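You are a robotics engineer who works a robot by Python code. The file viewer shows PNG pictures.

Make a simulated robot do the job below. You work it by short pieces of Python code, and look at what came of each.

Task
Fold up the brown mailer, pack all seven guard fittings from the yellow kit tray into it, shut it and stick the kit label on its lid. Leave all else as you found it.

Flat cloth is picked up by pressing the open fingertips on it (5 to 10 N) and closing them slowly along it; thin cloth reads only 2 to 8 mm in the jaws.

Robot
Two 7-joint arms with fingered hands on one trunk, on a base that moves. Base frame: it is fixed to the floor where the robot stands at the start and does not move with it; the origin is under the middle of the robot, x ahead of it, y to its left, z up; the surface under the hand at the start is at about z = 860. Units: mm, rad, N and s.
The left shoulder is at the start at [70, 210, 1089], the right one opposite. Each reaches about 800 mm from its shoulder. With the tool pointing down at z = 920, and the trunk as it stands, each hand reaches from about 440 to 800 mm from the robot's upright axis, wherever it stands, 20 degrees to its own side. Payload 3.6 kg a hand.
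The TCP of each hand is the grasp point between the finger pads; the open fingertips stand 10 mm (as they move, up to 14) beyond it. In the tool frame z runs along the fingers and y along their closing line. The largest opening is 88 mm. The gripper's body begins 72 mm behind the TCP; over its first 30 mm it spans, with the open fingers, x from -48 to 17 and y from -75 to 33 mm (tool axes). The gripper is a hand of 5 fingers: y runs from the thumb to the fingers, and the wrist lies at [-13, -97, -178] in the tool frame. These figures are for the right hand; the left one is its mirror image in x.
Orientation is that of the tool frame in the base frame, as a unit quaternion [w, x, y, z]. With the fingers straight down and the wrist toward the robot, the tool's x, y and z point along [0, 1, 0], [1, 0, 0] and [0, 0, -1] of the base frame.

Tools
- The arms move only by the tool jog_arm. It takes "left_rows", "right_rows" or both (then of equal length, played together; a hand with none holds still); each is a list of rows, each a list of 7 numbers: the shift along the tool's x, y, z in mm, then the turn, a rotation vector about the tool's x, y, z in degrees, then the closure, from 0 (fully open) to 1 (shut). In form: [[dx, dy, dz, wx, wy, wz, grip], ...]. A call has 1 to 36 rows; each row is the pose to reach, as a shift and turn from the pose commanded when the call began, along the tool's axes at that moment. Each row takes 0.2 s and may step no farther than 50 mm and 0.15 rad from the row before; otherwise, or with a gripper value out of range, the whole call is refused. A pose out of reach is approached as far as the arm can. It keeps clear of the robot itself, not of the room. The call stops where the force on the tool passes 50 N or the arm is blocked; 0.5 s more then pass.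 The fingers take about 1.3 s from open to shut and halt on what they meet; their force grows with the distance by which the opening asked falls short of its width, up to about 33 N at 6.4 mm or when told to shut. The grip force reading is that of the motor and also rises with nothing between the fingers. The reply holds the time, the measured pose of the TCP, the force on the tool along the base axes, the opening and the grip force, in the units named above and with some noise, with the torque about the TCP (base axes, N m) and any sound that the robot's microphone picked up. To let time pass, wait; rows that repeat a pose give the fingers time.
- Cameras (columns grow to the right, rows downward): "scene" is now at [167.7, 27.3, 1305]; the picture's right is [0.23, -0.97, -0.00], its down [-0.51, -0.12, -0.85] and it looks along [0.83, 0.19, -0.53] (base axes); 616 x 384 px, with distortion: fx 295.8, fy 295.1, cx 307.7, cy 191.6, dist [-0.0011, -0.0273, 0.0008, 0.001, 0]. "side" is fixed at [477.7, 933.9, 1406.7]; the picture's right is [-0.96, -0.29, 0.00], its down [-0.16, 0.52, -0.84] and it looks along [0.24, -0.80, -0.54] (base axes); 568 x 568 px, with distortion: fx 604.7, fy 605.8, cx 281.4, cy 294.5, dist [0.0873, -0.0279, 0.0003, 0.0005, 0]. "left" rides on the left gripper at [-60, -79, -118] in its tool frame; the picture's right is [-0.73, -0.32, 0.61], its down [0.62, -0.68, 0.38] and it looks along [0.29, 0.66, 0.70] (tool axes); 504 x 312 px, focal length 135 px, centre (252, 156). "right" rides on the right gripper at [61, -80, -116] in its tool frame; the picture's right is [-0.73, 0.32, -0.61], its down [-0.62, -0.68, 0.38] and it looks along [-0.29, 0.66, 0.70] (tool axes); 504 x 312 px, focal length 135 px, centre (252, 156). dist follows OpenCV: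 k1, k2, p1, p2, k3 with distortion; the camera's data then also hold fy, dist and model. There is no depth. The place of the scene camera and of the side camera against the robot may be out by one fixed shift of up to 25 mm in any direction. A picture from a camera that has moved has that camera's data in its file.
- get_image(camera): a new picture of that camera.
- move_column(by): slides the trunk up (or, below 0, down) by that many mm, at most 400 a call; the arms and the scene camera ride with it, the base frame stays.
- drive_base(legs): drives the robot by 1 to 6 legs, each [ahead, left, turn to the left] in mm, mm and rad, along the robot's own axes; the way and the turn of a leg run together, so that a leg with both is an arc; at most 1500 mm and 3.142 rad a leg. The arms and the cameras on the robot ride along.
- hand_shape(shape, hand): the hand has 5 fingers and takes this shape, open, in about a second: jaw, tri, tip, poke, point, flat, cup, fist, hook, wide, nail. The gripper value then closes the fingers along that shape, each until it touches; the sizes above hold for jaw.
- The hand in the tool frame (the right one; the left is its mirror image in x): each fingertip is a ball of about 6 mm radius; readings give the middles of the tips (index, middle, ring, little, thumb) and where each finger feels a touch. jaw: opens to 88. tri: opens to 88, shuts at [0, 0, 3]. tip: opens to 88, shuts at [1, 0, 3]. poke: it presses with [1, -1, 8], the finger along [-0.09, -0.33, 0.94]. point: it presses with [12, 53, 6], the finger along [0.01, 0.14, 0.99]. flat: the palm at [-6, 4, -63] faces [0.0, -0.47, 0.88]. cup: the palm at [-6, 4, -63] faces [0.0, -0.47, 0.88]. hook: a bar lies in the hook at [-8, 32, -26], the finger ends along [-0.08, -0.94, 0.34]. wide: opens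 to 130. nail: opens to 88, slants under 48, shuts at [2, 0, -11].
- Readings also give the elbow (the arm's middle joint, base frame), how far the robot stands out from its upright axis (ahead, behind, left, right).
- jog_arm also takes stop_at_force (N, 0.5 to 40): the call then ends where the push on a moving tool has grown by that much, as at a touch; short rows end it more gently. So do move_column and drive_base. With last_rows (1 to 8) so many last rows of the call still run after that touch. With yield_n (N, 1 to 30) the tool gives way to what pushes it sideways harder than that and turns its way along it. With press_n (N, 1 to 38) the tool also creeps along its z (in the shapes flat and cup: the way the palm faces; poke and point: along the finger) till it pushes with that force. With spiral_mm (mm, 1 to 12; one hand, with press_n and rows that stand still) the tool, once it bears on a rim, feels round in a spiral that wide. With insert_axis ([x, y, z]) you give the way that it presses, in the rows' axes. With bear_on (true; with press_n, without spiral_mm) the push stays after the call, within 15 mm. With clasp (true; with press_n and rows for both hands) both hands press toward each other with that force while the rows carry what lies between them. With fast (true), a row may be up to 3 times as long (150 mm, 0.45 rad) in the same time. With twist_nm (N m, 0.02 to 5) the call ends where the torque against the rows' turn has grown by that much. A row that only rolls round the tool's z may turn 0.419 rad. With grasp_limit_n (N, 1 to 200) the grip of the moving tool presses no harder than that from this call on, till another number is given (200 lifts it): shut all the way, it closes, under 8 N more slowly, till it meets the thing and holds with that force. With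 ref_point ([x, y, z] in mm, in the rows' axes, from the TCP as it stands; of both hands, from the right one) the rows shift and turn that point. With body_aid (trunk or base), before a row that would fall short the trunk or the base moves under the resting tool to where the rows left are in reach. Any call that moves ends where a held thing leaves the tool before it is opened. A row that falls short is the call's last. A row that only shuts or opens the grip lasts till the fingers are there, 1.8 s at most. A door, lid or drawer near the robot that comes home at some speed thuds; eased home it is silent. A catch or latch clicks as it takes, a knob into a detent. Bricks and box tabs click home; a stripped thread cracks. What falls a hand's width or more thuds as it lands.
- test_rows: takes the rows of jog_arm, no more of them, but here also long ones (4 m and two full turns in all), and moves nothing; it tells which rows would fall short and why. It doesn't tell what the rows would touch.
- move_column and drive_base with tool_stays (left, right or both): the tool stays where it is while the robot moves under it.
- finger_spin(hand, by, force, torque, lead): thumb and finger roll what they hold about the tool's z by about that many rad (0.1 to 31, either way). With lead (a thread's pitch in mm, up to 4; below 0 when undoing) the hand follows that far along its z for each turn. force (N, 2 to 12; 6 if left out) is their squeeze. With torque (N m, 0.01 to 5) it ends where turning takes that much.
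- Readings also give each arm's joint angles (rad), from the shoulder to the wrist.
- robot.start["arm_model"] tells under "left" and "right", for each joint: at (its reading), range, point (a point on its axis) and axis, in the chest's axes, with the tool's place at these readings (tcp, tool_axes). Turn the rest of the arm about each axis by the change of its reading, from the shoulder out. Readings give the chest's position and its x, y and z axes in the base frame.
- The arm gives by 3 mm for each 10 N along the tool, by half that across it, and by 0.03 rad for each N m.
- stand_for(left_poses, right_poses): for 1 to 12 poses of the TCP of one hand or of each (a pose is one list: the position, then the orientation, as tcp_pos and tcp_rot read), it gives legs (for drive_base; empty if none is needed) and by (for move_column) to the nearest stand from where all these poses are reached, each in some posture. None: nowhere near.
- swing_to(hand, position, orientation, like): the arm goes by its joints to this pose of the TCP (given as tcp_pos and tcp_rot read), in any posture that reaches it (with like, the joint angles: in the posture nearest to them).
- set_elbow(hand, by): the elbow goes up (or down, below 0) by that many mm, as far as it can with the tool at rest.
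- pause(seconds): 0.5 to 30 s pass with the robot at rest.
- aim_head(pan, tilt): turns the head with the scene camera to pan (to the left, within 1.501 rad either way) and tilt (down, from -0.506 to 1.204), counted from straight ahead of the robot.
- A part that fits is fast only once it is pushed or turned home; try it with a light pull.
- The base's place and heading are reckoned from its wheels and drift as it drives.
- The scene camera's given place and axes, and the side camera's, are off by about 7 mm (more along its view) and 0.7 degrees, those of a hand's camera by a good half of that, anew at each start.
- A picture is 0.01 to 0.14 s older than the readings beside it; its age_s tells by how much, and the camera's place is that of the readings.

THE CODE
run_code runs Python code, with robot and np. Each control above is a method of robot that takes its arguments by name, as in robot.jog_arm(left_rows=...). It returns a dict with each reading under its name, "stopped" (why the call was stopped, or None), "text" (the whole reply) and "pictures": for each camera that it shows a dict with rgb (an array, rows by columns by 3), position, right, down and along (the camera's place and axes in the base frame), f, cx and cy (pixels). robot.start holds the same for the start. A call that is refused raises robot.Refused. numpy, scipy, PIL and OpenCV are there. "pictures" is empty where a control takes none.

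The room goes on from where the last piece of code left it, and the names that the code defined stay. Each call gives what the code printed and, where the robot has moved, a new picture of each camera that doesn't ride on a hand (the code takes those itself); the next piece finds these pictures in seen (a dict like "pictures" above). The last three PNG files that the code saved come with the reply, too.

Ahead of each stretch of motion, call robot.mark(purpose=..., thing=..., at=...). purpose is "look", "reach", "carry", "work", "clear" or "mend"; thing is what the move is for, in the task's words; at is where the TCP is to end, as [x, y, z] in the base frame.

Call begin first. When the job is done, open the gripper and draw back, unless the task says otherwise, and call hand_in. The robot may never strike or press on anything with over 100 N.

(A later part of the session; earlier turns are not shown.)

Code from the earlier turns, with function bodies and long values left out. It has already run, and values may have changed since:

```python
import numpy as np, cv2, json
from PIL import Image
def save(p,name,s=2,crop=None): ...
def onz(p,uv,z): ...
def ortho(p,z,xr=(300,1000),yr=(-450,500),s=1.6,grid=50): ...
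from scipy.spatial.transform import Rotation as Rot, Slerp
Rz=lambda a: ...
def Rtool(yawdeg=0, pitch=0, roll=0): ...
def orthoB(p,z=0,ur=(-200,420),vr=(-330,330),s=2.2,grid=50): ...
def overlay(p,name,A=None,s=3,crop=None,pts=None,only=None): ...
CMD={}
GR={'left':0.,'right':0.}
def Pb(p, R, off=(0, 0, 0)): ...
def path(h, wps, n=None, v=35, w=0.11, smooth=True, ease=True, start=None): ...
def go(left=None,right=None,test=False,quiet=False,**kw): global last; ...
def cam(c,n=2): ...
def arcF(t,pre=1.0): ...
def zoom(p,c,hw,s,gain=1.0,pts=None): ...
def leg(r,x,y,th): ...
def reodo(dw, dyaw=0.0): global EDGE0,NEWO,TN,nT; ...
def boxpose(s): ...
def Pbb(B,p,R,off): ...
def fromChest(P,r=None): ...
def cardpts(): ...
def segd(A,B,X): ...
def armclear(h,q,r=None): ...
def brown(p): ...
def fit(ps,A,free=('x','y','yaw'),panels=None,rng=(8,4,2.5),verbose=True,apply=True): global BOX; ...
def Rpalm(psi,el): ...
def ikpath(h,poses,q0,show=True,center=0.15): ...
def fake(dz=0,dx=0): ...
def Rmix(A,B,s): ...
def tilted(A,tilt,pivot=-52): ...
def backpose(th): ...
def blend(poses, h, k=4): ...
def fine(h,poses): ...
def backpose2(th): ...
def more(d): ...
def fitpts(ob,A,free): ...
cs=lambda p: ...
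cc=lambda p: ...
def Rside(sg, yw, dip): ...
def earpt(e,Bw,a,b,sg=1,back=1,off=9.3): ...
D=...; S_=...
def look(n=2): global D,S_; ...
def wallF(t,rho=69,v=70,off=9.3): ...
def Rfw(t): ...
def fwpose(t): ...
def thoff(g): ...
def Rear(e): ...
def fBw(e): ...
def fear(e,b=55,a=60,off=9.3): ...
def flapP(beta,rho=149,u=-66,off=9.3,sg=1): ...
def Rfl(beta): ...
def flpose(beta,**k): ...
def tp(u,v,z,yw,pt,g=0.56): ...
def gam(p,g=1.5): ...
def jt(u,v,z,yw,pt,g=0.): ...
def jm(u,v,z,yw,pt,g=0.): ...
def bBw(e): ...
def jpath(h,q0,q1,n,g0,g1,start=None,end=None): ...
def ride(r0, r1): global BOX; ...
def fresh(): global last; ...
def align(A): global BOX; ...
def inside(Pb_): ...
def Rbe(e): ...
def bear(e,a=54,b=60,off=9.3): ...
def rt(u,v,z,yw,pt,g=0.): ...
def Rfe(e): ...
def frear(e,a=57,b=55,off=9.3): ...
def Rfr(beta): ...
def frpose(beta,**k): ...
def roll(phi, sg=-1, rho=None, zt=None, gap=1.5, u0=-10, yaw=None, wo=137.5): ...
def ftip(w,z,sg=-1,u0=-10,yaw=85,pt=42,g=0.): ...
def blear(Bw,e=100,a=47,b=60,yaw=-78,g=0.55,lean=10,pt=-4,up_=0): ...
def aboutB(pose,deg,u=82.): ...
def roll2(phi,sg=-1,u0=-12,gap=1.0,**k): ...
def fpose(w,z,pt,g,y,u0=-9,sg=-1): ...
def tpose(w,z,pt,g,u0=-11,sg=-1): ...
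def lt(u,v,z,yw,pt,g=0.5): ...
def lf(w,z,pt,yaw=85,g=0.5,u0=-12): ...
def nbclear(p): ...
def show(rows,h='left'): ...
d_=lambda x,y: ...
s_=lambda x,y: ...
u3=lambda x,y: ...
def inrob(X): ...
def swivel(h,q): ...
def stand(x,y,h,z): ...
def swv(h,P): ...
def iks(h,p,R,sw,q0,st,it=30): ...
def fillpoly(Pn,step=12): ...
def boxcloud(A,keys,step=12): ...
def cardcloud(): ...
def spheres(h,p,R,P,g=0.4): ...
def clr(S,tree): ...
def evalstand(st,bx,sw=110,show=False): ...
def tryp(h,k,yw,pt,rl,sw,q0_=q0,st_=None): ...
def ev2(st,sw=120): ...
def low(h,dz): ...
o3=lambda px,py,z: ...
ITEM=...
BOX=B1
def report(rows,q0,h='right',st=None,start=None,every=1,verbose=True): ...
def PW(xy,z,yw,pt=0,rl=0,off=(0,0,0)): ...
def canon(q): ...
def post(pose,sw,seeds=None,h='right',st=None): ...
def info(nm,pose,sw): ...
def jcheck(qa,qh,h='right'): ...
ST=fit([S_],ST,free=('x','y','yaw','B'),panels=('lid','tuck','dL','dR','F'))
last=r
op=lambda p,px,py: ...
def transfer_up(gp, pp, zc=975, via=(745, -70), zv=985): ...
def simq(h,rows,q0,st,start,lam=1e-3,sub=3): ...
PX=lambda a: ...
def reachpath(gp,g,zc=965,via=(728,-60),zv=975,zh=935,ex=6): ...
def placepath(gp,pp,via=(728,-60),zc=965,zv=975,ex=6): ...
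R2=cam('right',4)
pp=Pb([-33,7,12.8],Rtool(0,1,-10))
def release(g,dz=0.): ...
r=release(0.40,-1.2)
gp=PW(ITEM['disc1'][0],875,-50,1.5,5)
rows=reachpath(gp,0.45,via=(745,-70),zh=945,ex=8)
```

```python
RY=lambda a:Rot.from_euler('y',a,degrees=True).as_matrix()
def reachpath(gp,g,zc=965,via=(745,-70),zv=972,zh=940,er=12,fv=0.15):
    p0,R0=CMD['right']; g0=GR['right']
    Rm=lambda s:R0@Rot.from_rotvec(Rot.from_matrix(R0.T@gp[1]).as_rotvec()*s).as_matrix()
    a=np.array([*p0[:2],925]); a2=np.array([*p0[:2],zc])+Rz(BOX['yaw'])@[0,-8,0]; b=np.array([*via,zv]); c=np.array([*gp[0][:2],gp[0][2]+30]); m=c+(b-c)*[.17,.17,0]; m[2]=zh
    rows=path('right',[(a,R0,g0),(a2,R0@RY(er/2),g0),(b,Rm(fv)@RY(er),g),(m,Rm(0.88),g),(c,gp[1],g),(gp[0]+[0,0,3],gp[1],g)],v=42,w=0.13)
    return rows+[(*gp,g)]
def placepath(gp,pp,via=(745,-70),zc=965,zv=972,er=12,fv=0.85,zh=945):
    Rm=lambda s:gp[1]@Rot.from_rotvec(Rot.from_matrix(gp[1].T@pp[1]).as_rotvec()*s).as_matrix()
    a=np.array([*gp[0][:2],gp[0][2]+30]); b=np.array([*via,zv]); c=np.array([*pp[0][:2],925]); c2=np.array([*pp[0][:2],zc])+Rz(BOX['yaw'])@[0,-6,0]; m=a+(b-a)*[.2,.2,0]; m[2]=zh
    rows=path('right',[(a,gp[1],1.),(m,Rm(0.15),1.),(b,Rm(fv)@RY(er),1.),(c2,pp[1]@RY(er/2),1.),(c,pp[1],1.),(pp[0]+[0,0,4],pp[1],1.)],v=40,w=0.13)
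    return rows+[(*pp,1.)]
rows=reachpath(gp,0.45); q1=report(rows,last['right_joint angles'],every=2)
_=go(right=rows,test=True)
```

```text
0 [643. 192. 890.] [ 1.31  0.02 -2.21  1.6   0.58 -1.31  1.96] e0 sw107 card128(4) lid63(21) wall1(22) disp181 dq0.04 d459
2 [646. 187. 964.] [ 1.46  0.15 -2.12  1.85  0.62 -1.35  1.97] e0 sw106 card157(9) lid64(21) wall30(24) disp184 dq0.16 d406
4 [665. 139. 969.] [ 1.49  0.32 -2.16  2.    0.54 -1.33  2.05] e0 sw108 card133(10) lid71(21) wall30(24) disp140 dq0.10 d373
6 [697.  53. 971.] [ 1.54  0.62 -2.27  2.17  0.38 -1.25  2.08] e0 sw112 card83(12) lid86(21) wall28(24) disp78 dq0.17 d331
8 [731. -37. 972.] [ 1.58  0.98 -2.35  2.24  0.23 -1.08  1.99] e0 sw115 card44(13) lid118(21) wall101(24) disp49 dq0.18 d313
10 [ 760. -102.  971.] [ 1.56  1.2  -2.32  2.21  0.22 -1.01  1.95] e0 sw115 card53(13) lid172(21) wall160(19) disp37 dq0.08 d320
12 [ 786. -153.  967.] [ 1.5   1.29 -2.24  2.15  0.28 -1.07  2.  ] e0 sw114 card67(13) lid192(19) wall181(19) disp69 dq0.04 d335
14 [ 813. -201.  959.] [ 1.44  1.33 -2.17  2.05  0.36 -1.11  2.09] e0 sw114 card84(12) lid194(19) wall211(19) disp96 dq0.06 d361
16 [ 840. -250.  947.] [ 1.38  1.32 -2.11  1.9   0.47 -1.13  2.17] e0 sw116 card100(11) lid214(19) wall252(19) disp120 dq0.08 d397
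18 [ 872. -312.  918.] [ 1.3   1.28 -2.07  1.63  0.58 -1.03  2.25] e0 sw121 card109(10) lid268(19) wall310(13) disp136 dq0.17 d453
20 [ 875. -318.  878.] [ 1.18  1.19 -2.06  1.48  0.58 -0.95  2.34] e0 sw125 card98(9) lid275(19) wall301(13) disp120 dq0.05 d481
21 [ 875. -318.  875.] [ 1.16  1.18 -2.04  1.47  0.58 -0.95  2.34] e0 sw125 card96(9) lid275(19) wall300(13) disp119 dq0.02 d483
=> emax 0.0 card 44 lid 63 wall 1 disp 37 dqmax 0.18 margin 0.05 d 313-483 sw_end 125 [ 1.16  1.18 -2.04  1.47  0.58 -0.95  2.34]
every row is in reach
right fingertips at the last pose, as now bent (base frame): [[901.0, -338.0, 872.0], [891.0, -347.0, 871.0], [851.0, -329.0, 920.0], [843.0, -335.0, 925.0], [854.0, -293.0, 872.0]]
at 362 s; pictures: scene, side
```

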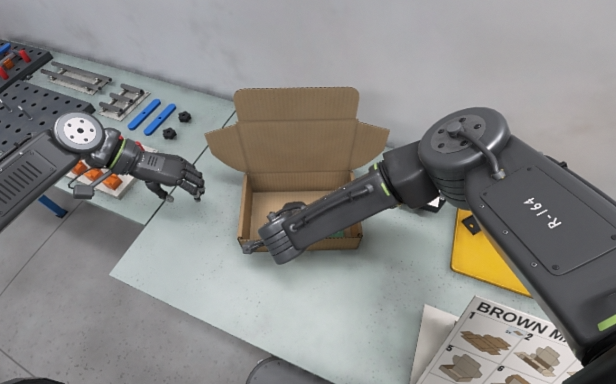

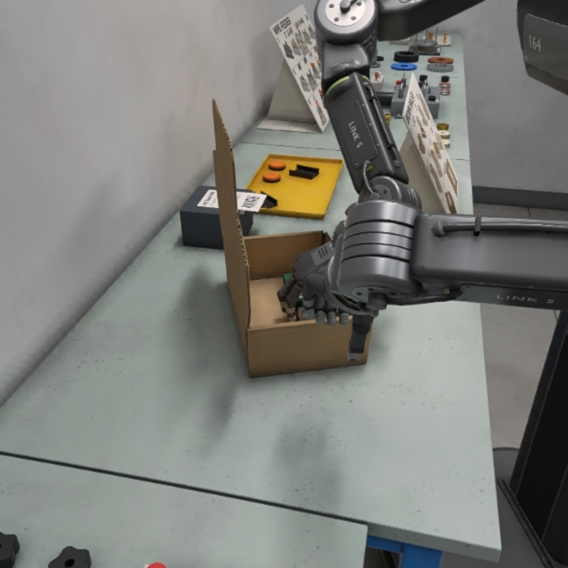

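```python
robot.mark(purpose='reach',thing='guard fitting (orange disc)',at=[float(x) for x in gp[0]])
r=go(right=rows+[(*gp,1.),(*gp,1.)],grasp_limit_n=12)
print(r['right_tcp_pos'],gp[0],r['right_fingertips'],r['right_contact_force'])
look(2); save(D,'c.png',s=5,crop=(220,60,420,250)); save(cam('right',2),'a.png',s=3); save(S_,'b.png',s=5,crop=(200,130,420,280))
```

```text
t=368.6 stopped=None
 left_mean force: [0.3, -0.06, 0.03]
 right_mean force: [0.0, -0.12, 1.53]
 right_touch: [[6.2, 18.7, 4.6], [-6.2, 19.2, 4.5], -, -, [0.3, -21.0, 4.3]]
 right joints allow a turn about the tool's z of: [1.571, -1.047]
 right: tcpB=[ -70.57 -552.63   13.1 ] cmdB=[ -70.34 -552.63   12.  ] F_B=[0.36 0.03 2.  ] w=34.3 g=12.3
   idx=[ -57.53 -572.62   11.27] mid=[ -72.82 -576.9     9.95] thumb=[ -76.11 -528.19   10.95] q=[1.203, 1.185, -2.082, 1.487, 0.583, -0.951, 2.349] elb=[641.9, -378.4, 1269.3]
[875.1, -318.1, 876.1] [ 875.3 -318.   875. ] [[8.4, 22.2, 3.1], [-7.5, 23.2, 3.1], [-21.1, -5.3, -49.6], [-30.6, -6.0, -53.9], [-0.5, -25.1, 1.5]] [0.3, 0.2, 2.0]
at 369 s; pictures: scene, side, c.png, a.png, b.png
```

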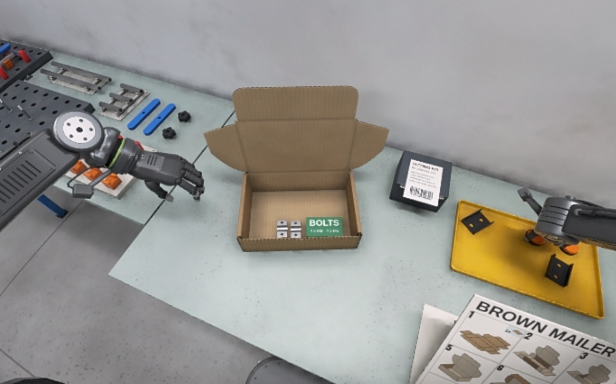

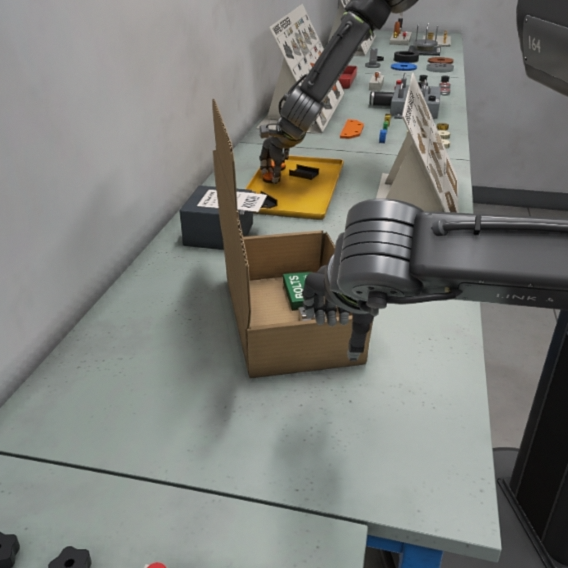

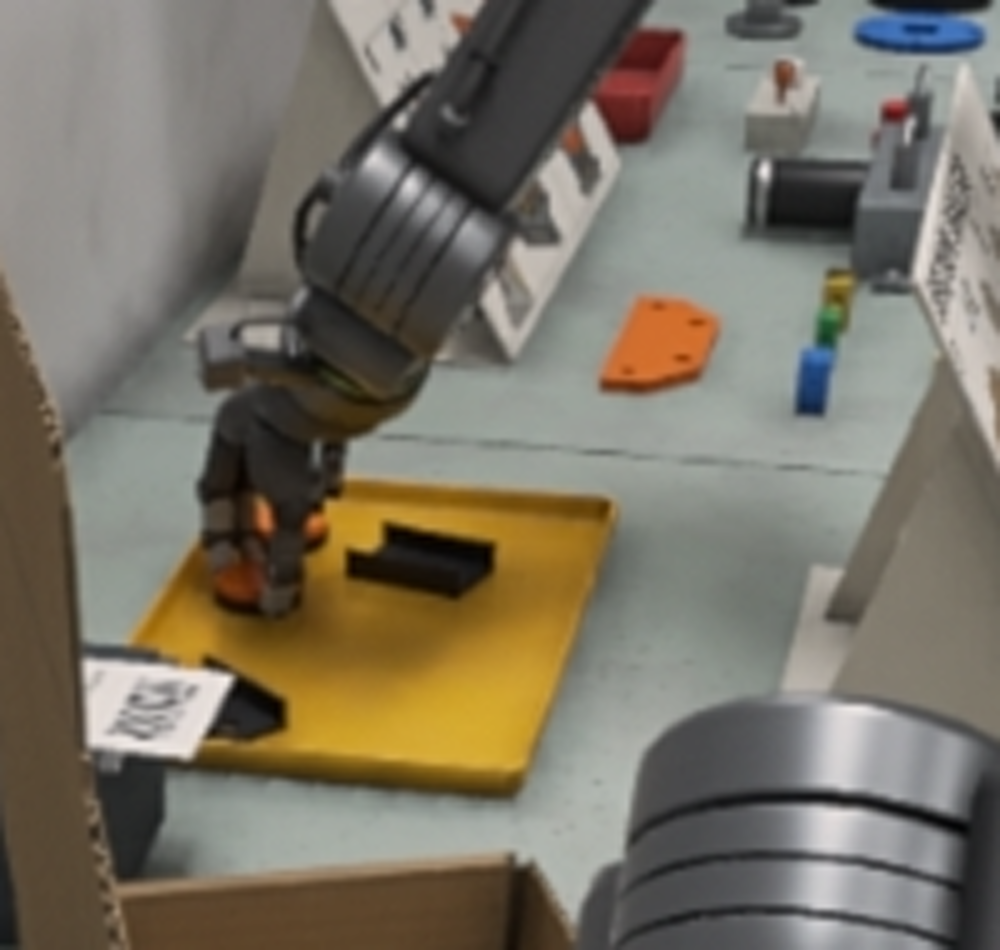

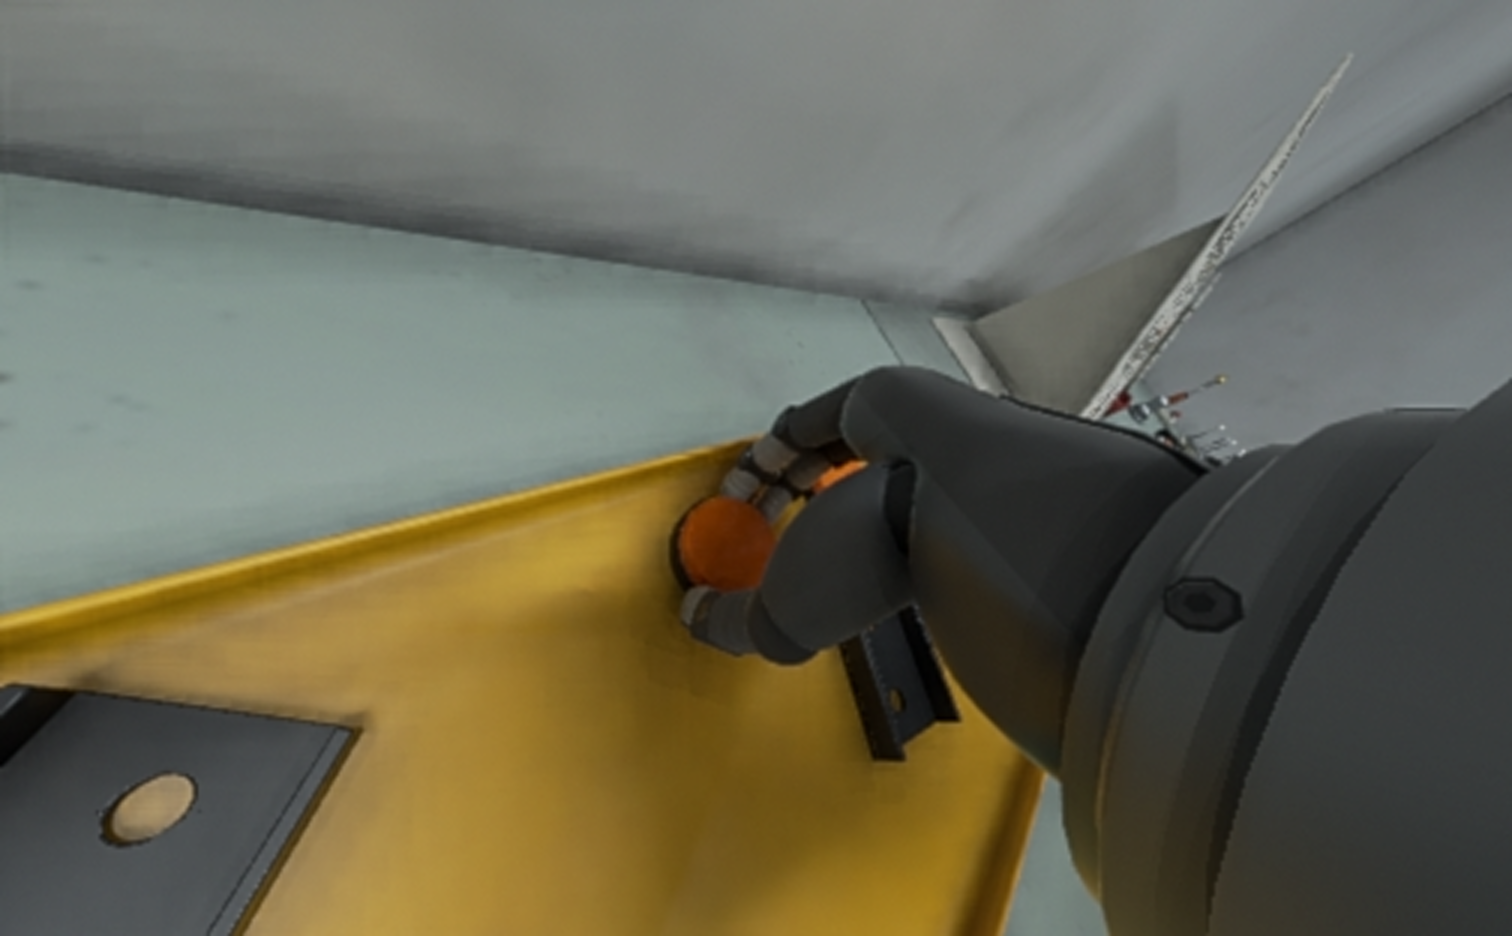

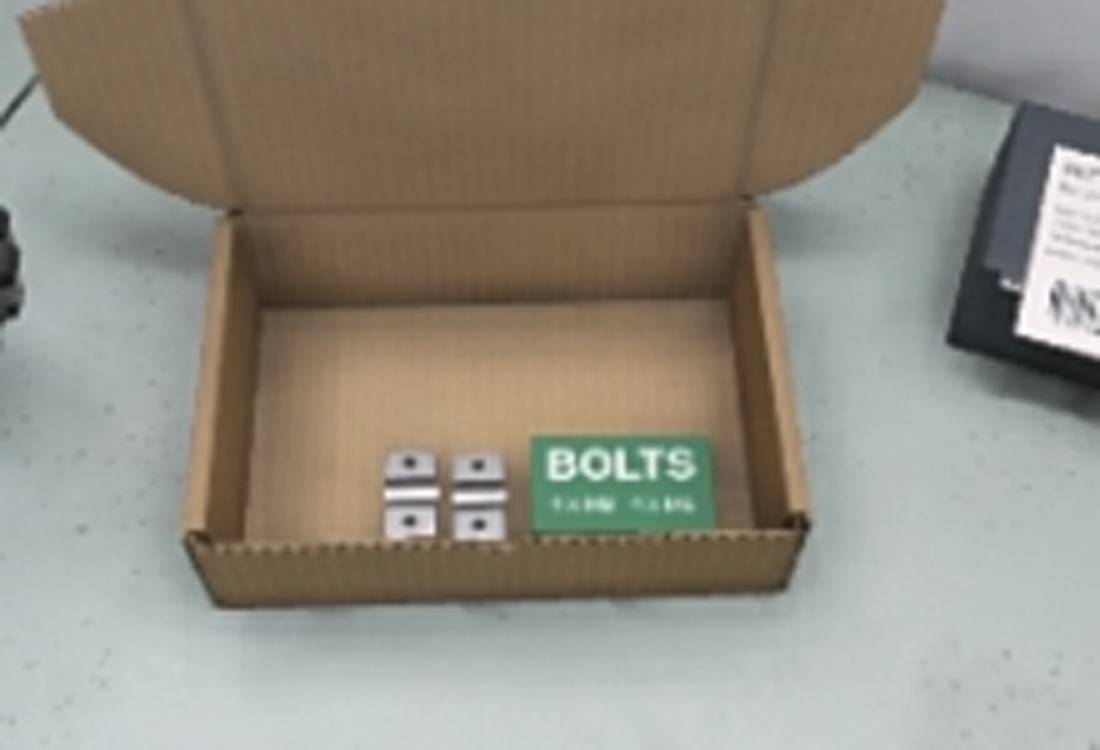

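```python
pp=Pb([-32,80,12.3],Rtool(0,1.5,5))
robot.mark(purpose='carry',thing='guard fitting (orange disc)',at=[float(x) for x in pp[0]])
r=go(right=[(gp[0]+[0,0,d],gp[1],1.) for d in (4,12,20)])
print(r['right_fingertips'],r['right_contact_force'])
save(cam('right',2),'a.png',s=5,crop=(190,120,310,230))
gq=(gp[0]+[0,0,8],gp[1])
rows=placepath(gq,pp); q1=report(rows,last['right_joint angles'],every=3)
```

```text
t=370.3 stopped=None
 right_touch: [[5.4, 16.6, 5.1], [-5.9, 19.7, 7.9], -, -, [-1.7, -19.6, 4.3]]
 right joints allow a turn about the tool's z of: [1.745, -1.222]
 right: tcpB=[ -71.03 -553.06   31.7 ] cmdB=[ -70.34 -552.63   32.  ] F_B=[-0.83  0.56  0.2 ] w=31.6 g=8.2
   idx=[ -59.83 -570.68   29.89] mid=[ -73.71 -576.61   28.21] thumb=[ -75.79 -529.7    29.12] q=[1.241, 1.237, -2.065, 1.557, 0.592, -0.995, 2.307] elb=[631.6, -389.9, 1281.5]
[[7.1, 19.5, 2.9], [-7.8, 22.4, 3.4], [-20.9, -4.8, -52.9], [-30.7, -6.0, -58.5], [0.0, -23.9, 2.0]] [-1.0, 0.1, 0.2]
0 [ 875. -318.  909.] [ 1.26  1.26 -2.04  1.59  0.61 -1.03  2.27] e0 sw121 card106(9) lid275(19) wall312(13) disp136 dq0.04 d461
3 [ 835. -243.  951.] [ 1.31  1.37 -2.    1.93  0.45 -1.08  2.14] e0 sw113 card95(11) lid217(19) wall253(19) disp129 dq0.09 d388
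6 [ 796. -170.  965.] [ 1.29  1.4  -1.99  2.11  0.31 -0.94  2.02] e0 sw111 card73(12) lid203(19) wall208(19) disp78 dq0.05 d345
9 [757. -94. 972.] [ 1.25  1.35 -1.98  2.19  0.21 -0.77  1.89] e0 sw109 card57(13) lid172(21) wall166(24) disp46 dq0.06 d327
12 [710.  10. 972.] [ 1.21  1.05 -1.93  2.23  0.19 -0.98  1.92] e0 sw100 card40(13) lid100(21) wall60(24) disp69 dq0.14 d317
15 [656. 143. 970.] [ 1.19  0.56 -1.87  2.07  0.3  -1.26  1.96] e0 sw89 card75(10) lid78(21) wall44(24) disp136 dq0.16 d355
18 [617. 240. 967.] [ 1.21  0.21 -1.86  1.81  0.4  -1.29  1.94] e0 sw86 card104(4) lid65(21) wall50(24) disp228 dq0.09 d415
21 [609. 257. 893.] [ 1.12  0.04 -1.97  1.52  0.37 -1.23  1.92] e0 sw88 card82(4) lid62(21) wall2(22) disp235 dq0.08 d473
23 [609. 257. 875.] [ 1.08  0.03 -1.98  1.47  0.35 -1.2   1.93] e0 sw88 card74(4) lid62(21) wall0(22) disp229 dq0.01 d483
=> emax 0.0 card 40 lid 62 wall 0 disp 46 dqmax 0.17 margin 0.11 d 317-483 sw_end 88 [ 1.08  0.03 -1.98  1.47  0.35 -1.2   1.93]
at 370 s; pictures: scene, side, a.png
```

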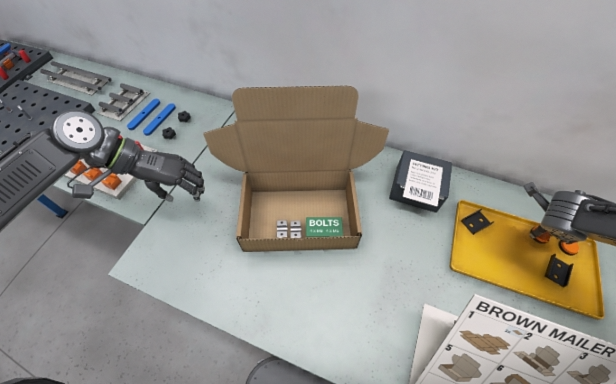

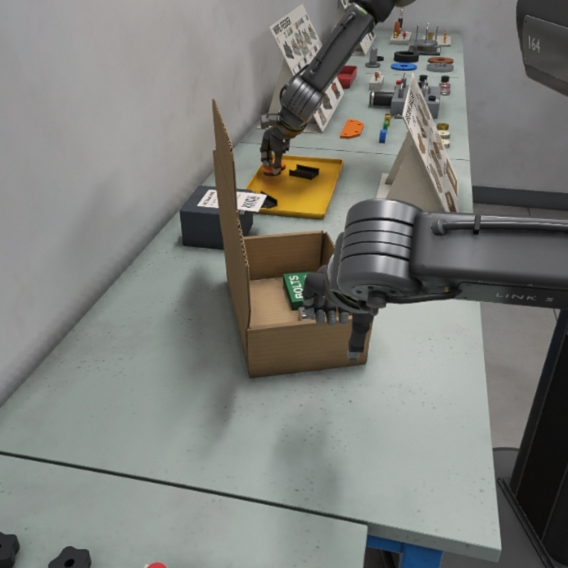

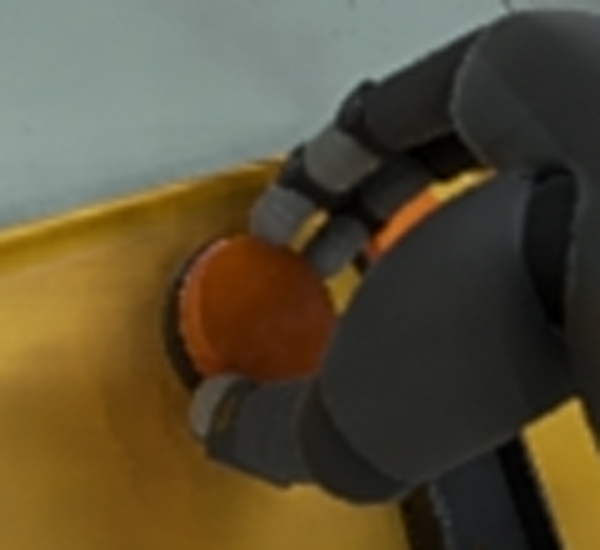

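```python
robot.mark(purpose='mend',thing='guard fitting (orange disc)',at=[float(x) for x in gp[0]-[0,0,2]])
Z=lambda z,g:(np.array([*gp[0][:2],z]),gp[1],g)
r=go(right=[Z(888,1.),Z(880,1.),Z(877.5,1.),Z(877.5,0.43),Z(875,0.43),Z(873,0.43),Z(873,0.43),Z(873,0.43)])
print(r['right_tcp_pos'],r['right_fingertips'],r['right_contact_force'])
R3=cam('right',3); save(R3,'a.png',s=6,crop=(190,120,310,230))
```

```text
t=373.0 stopped=None
 left_mean force: [0.58, -0.05, -0.01]
 right_mean force: [0.21, -0.08, 1.38]
 right_touch: [-, [-11.1, 31.3, 9.8], -, -, [-5.6, -35.2, 9.5]]
 right joints allow a turn about the tool's z of: [1.571, -1.047]
 right: tcpB=[ -69.8  -553.72   12.  ] cmdB=[ -70.34 -552.63   10.  ] F_B=[ 0.16 -0.77  2.9 ] w=50.1 g=0.0
   idx=[ -55.62 -583.1    10.02] mid=[ -71.1  -586.86    9.64] thumb=[ -75.83 -522.97    9.09] q=[1.216, 1.182, -2.108, 1.485, 0.585, -0.942, 2.36] elb=[642.0, -380.0, 1272.0]
[876.3, -318.7, 875.0] [[7.6, 31.6, 3.4], [-8.3, 32.1, 2.4], [-20.6, -6.5, -46.2], [-30.8, -7.7, -51.8], [0.2, -31.4, 2.2]] [0.5, -0.6, 2.9]
at 373 s; pictures: scene, side, a.png
```

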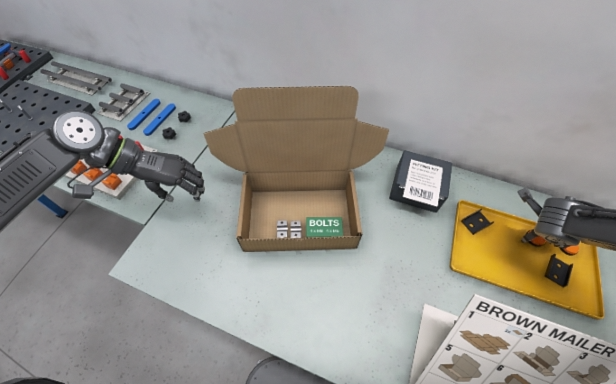

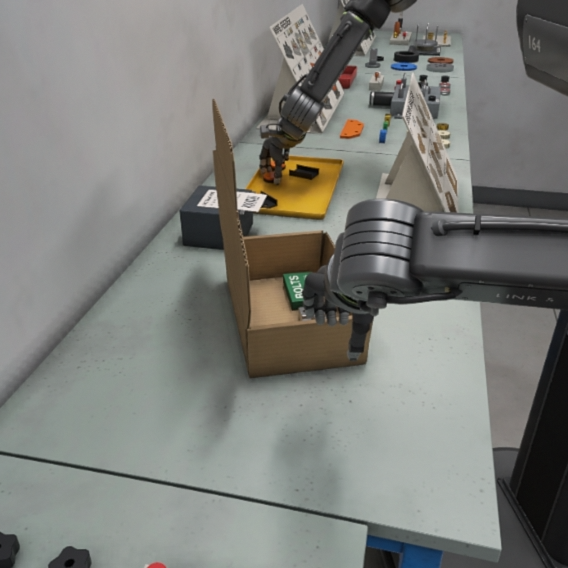

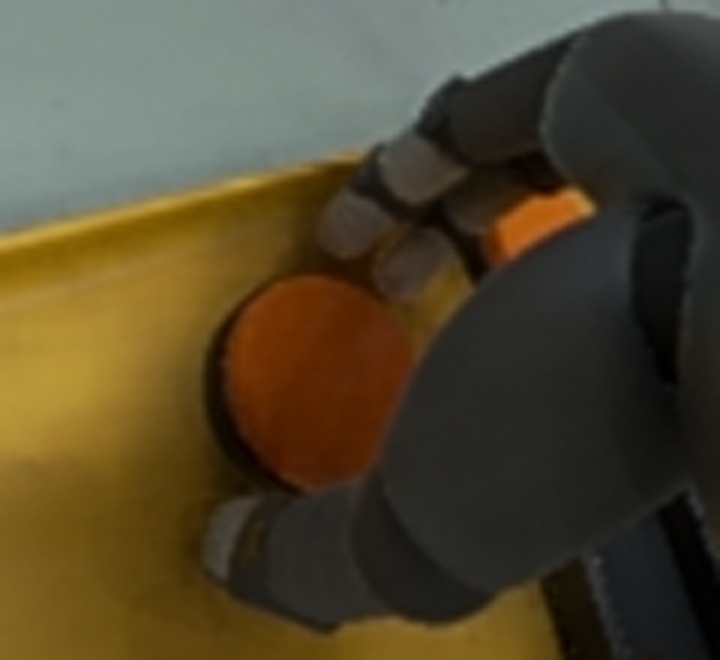

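```python
R3n=Rtool(-50,1,2.5); gp=(np.array([*gp[0][:2],872.8]),R3n)
r=go(right=[(*gp,0.43),(*gp,1.),(*gp,1.),(*gp,1.),(*gp,1.)],grasp_limit_n=8)
print(r['right_tcp_pos'],r['right_fingertips'],r['right_contact_force'])
R3=cam('right',3); save(R3,'a.png',s=6,crop=(190,120,310,230))
```

```text
t=374.6 stopped=None
 left_mean force: [-0.17, -0.07, -0.05]
 right_mean force: [-0.14, -0.11, 3.66]
 right_touch: [[6.0, 18.0, 2.9], [-8.2, 21.5, 4.7], -, -, [0.2, -23.3, 4.4]]
 right joints allow a turn about the tool's z of: [1.396, -1.222]
 right: tcpB=[ -70.8  -551.37   10.1 ] cmdB=[ -70.34 -552.63    9.8 ] F_B=[-0.46  1.04  2.7 ] w=35.7 g=7.7
   idx=[ -59.73 -570.87    6.55] mid=[ -72.18 -575.48    7.05] thumb=[ -75.98 -525.4     7.72] q=[1.227, 1.166, -2.108, 1.464, 0.642, -0.956, 2.299] elb=[642.0, -373.0, 1274.8]
[874.3, -317.1, 873.1] [[6.7, 21.3, 4.1], [-6.4, 23.3, 3.0], [-20.5, -6.2, -48.7], [-29.8, -7.2, -54.1], [0.1, -26.5, 2.1]] [-0.9, 0.7, 2.7]
at 375 s; pictures: scene, side, a.png
```

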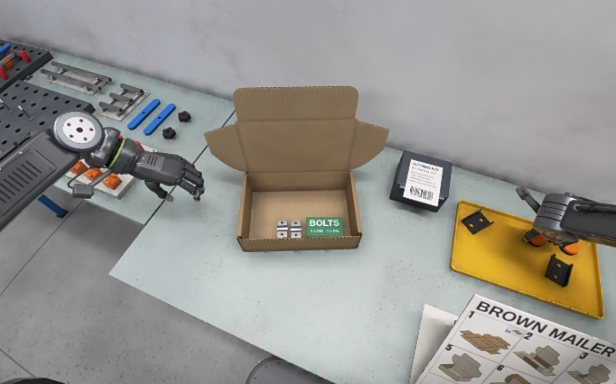

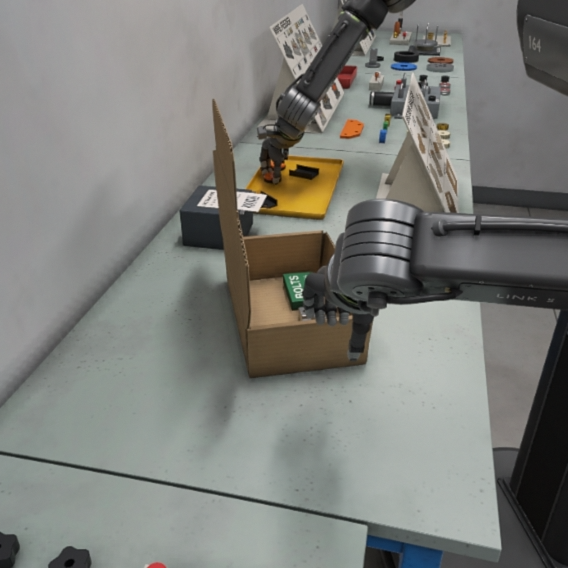

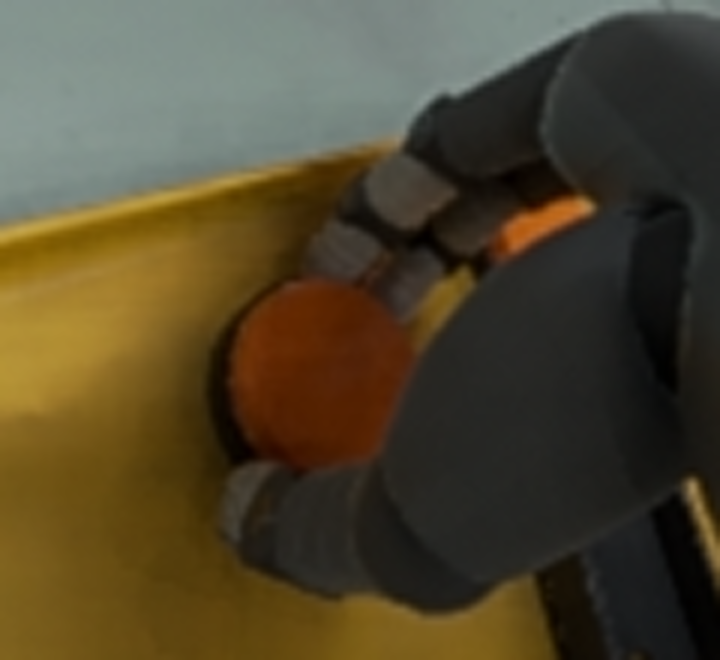

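```python
robot.mark(purpose='carry',thing='guard fitting (orange disc)',at=[float(x) for x in pp[0]])
r=go(right=[(gp[0]+[0,0,d],gp[1],1.) for d in (4,12,20)])
print(r['right_tcp_pos'],r['right_fingertips'],r['right_contact_force'])
save(cam('right',3),'a.png',s=6,crop=(190,120,310,230))
```

```text
t=375.7 stopped=None
 right_touch: [[6.4, 16.6, 3.8], [-5.3, 18.8, 3.4], -, -, [-0.4, -21.5, 2.3]]
 right joints allow a turn about the tool's z of: [1.571, -2.618]
 right: tcpB=[ -71.54 -553.81   30.2 ] cmdB=[ -70.34 -552.63   29.8 ] F_B=[ 0.63  0.12 -1.3 ] w=35.2 g=7.9
   idx=[ -58.82 -573.04   28.1 ] mid=[ -72.89 -577.94   27.25] thumb=[ -76.77 -527.86   27.72] q=[1.265, 1.216, -2.091, 1.529, 0.646, -0.998, 2.26] elb=[635.6, -382.8, 1283.9]
[874.8, -319.6, 893.2] [[8.4, 21.4, 2.8], [-6.4, 23.3, 3.0], [-20.5, -4.9, -53.8], [-30.5, -4.5, -58.6], [0.1, -26.5, 2.1]] [0.5, 0.4, -1.3]
at 376 s; pictures: scene, side, a.png
```

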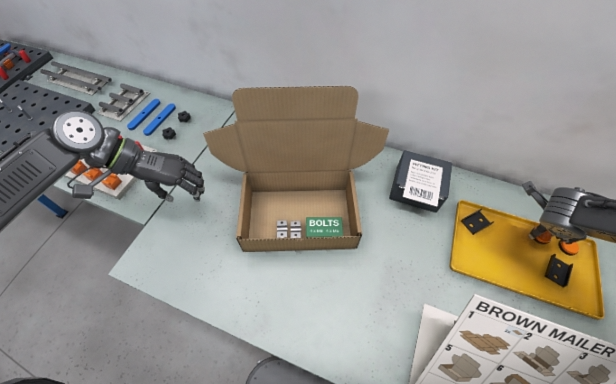

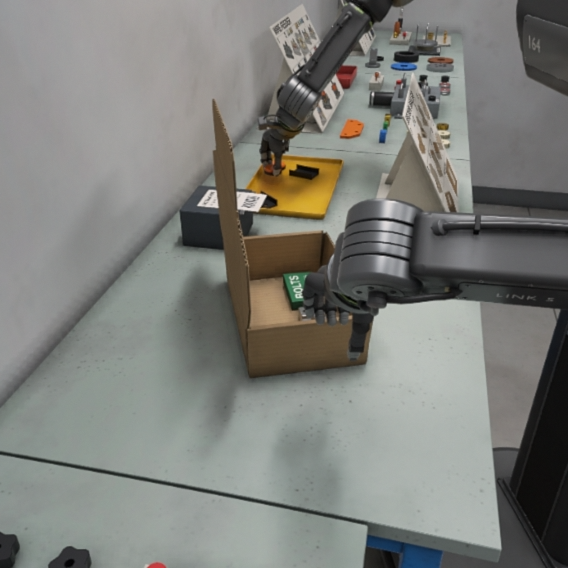

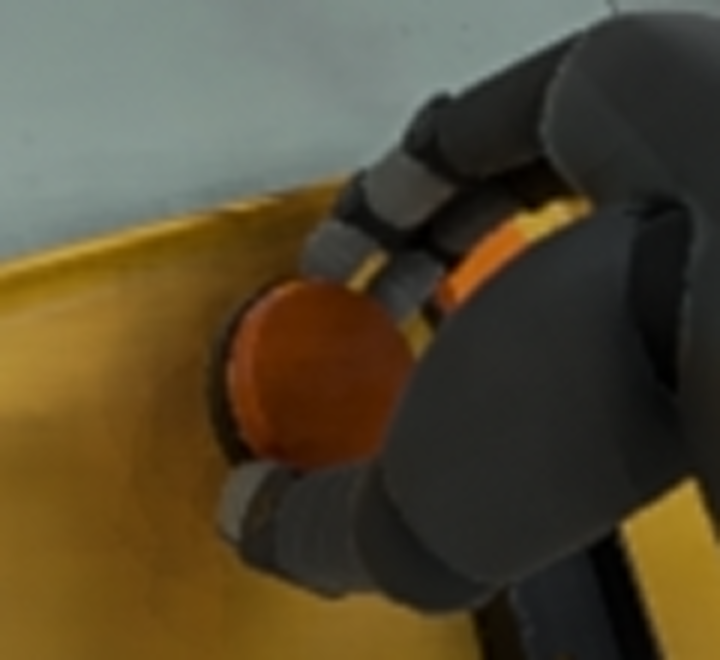

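```python
pp=Pb([-32,80,10.8],Rtool(0,1,2.5))
gq=(gp[0]+[0,0,10],gp[1])
rows=placepath(gq,pp); q1=report(rows,last['right_joint angles'],verbose=False)
r=go(right=rows); print(r['right_fingertips'],r['right_contact_force'])
save(cam('right',2),'a.png',s=3)
```

```text
=> emax 0.0 card 43 lid 62 wall 1 disp 46 dqmax 0.17 margin 0.09 d 317-488 sw_end 89 [ 1.09 -0.01 -2.    1.44  0.39 -1.22  1.9 ]
t=380.2 stopped=stopped in row 21 (right hand): the held thing left the tool; the commanded pose is now the measured one
 right joints allow a turn about the tool's z of: [1.745, -3.665]
 stopped in row 21 (right hand): the held thing left the tool; the commanded pose is now the measured one
 right: tcpB=[-35.42  54.93 103.7 ] cmdB=[-35.42  54.93 103.7 ] F_B=[ 0.71 -0.16  0.  ] w=13.1 g=0.1
   idx=[-25.39  62.99 101.95] mid=[-23.06  46.81  99.56] thumb=[-48.87  55.61 101.44] q=[1.239, 0.202, -1.888, 1.829, 0.443, -1.323, 1.95] elb=[684.4, -93.3, 1227.4]
[[7.9, 9.8, 3.2], [-8.4, 12.5, 3.0], [-21.2, -5.6, -46.9], [-29.6, -7.1, -51.8], [0.0, -13.5, 2.1]] [0.7, 0.2, 0.0]
at 380 s; pictures: scene, side, a.png
```

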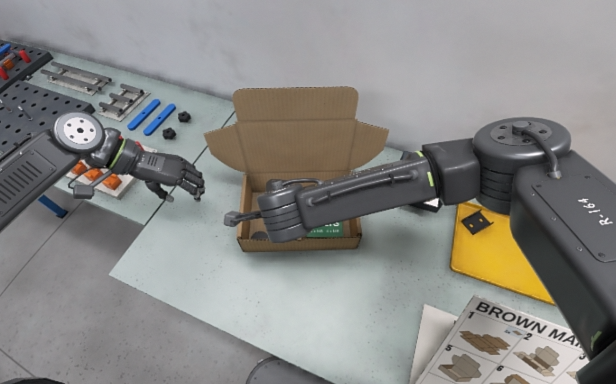

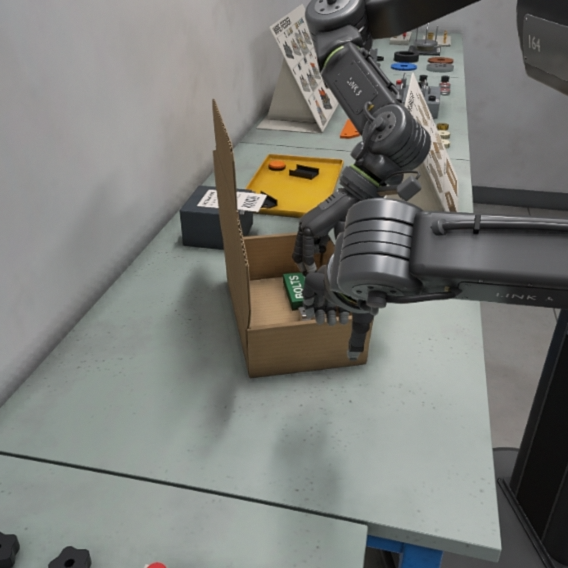

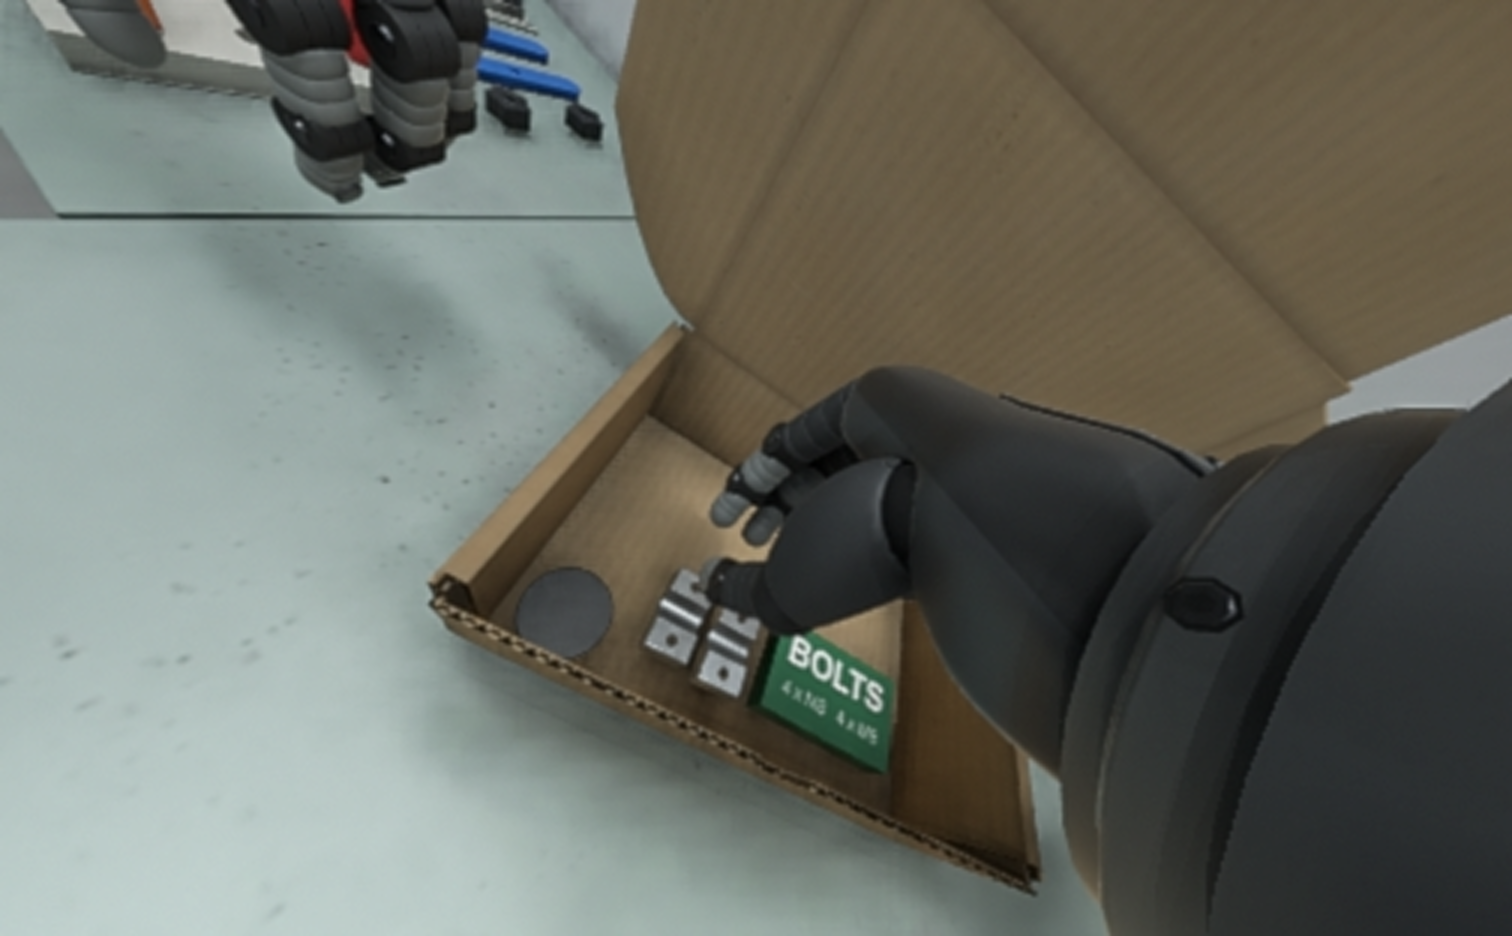

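```python
print(r.get('heard'),r['text'][-400:])
R4=cam('right',4); look(3)
BOX0=dict(BOX); ST=fit([S_],ST,free=('x','y','yaw','B'),panels=('lid','tuck','dL','dR','F'))
Image.fromarray(orthoB(R4,10,(-100,100),(-140,140),4.5)).save('a.png')
overlay(R4,'b.png',ST,s=3,only=('base','iL','iR','F'))
```

```text
None .665]
trunk travel left (down, up): [-872.0, 68.0]
robot x, y, heading: [255.2, -22.4, 0.442]
stands out: [503.0, 267.0, 537.0, 304.0]
chest position: [259.2, -20.7, 1336.6]
chest axes: [[0.9034, 0.4287, -0.0026], [-0.4287, 0.9034, -0.0005], [0.0021, 0.0016, 1.0]]
head pan, tilt: [0.002, 0.979]
stopped in row 21 (right hand): the held thing left the tool; the commanded pose is now the measured one
fit {'x': -0.3, 'y': 0.4, 'yaw': 0.1, 'B': 89.2} n [140] mad 0.21
at 380 s; pictures: a.png, b.png
```

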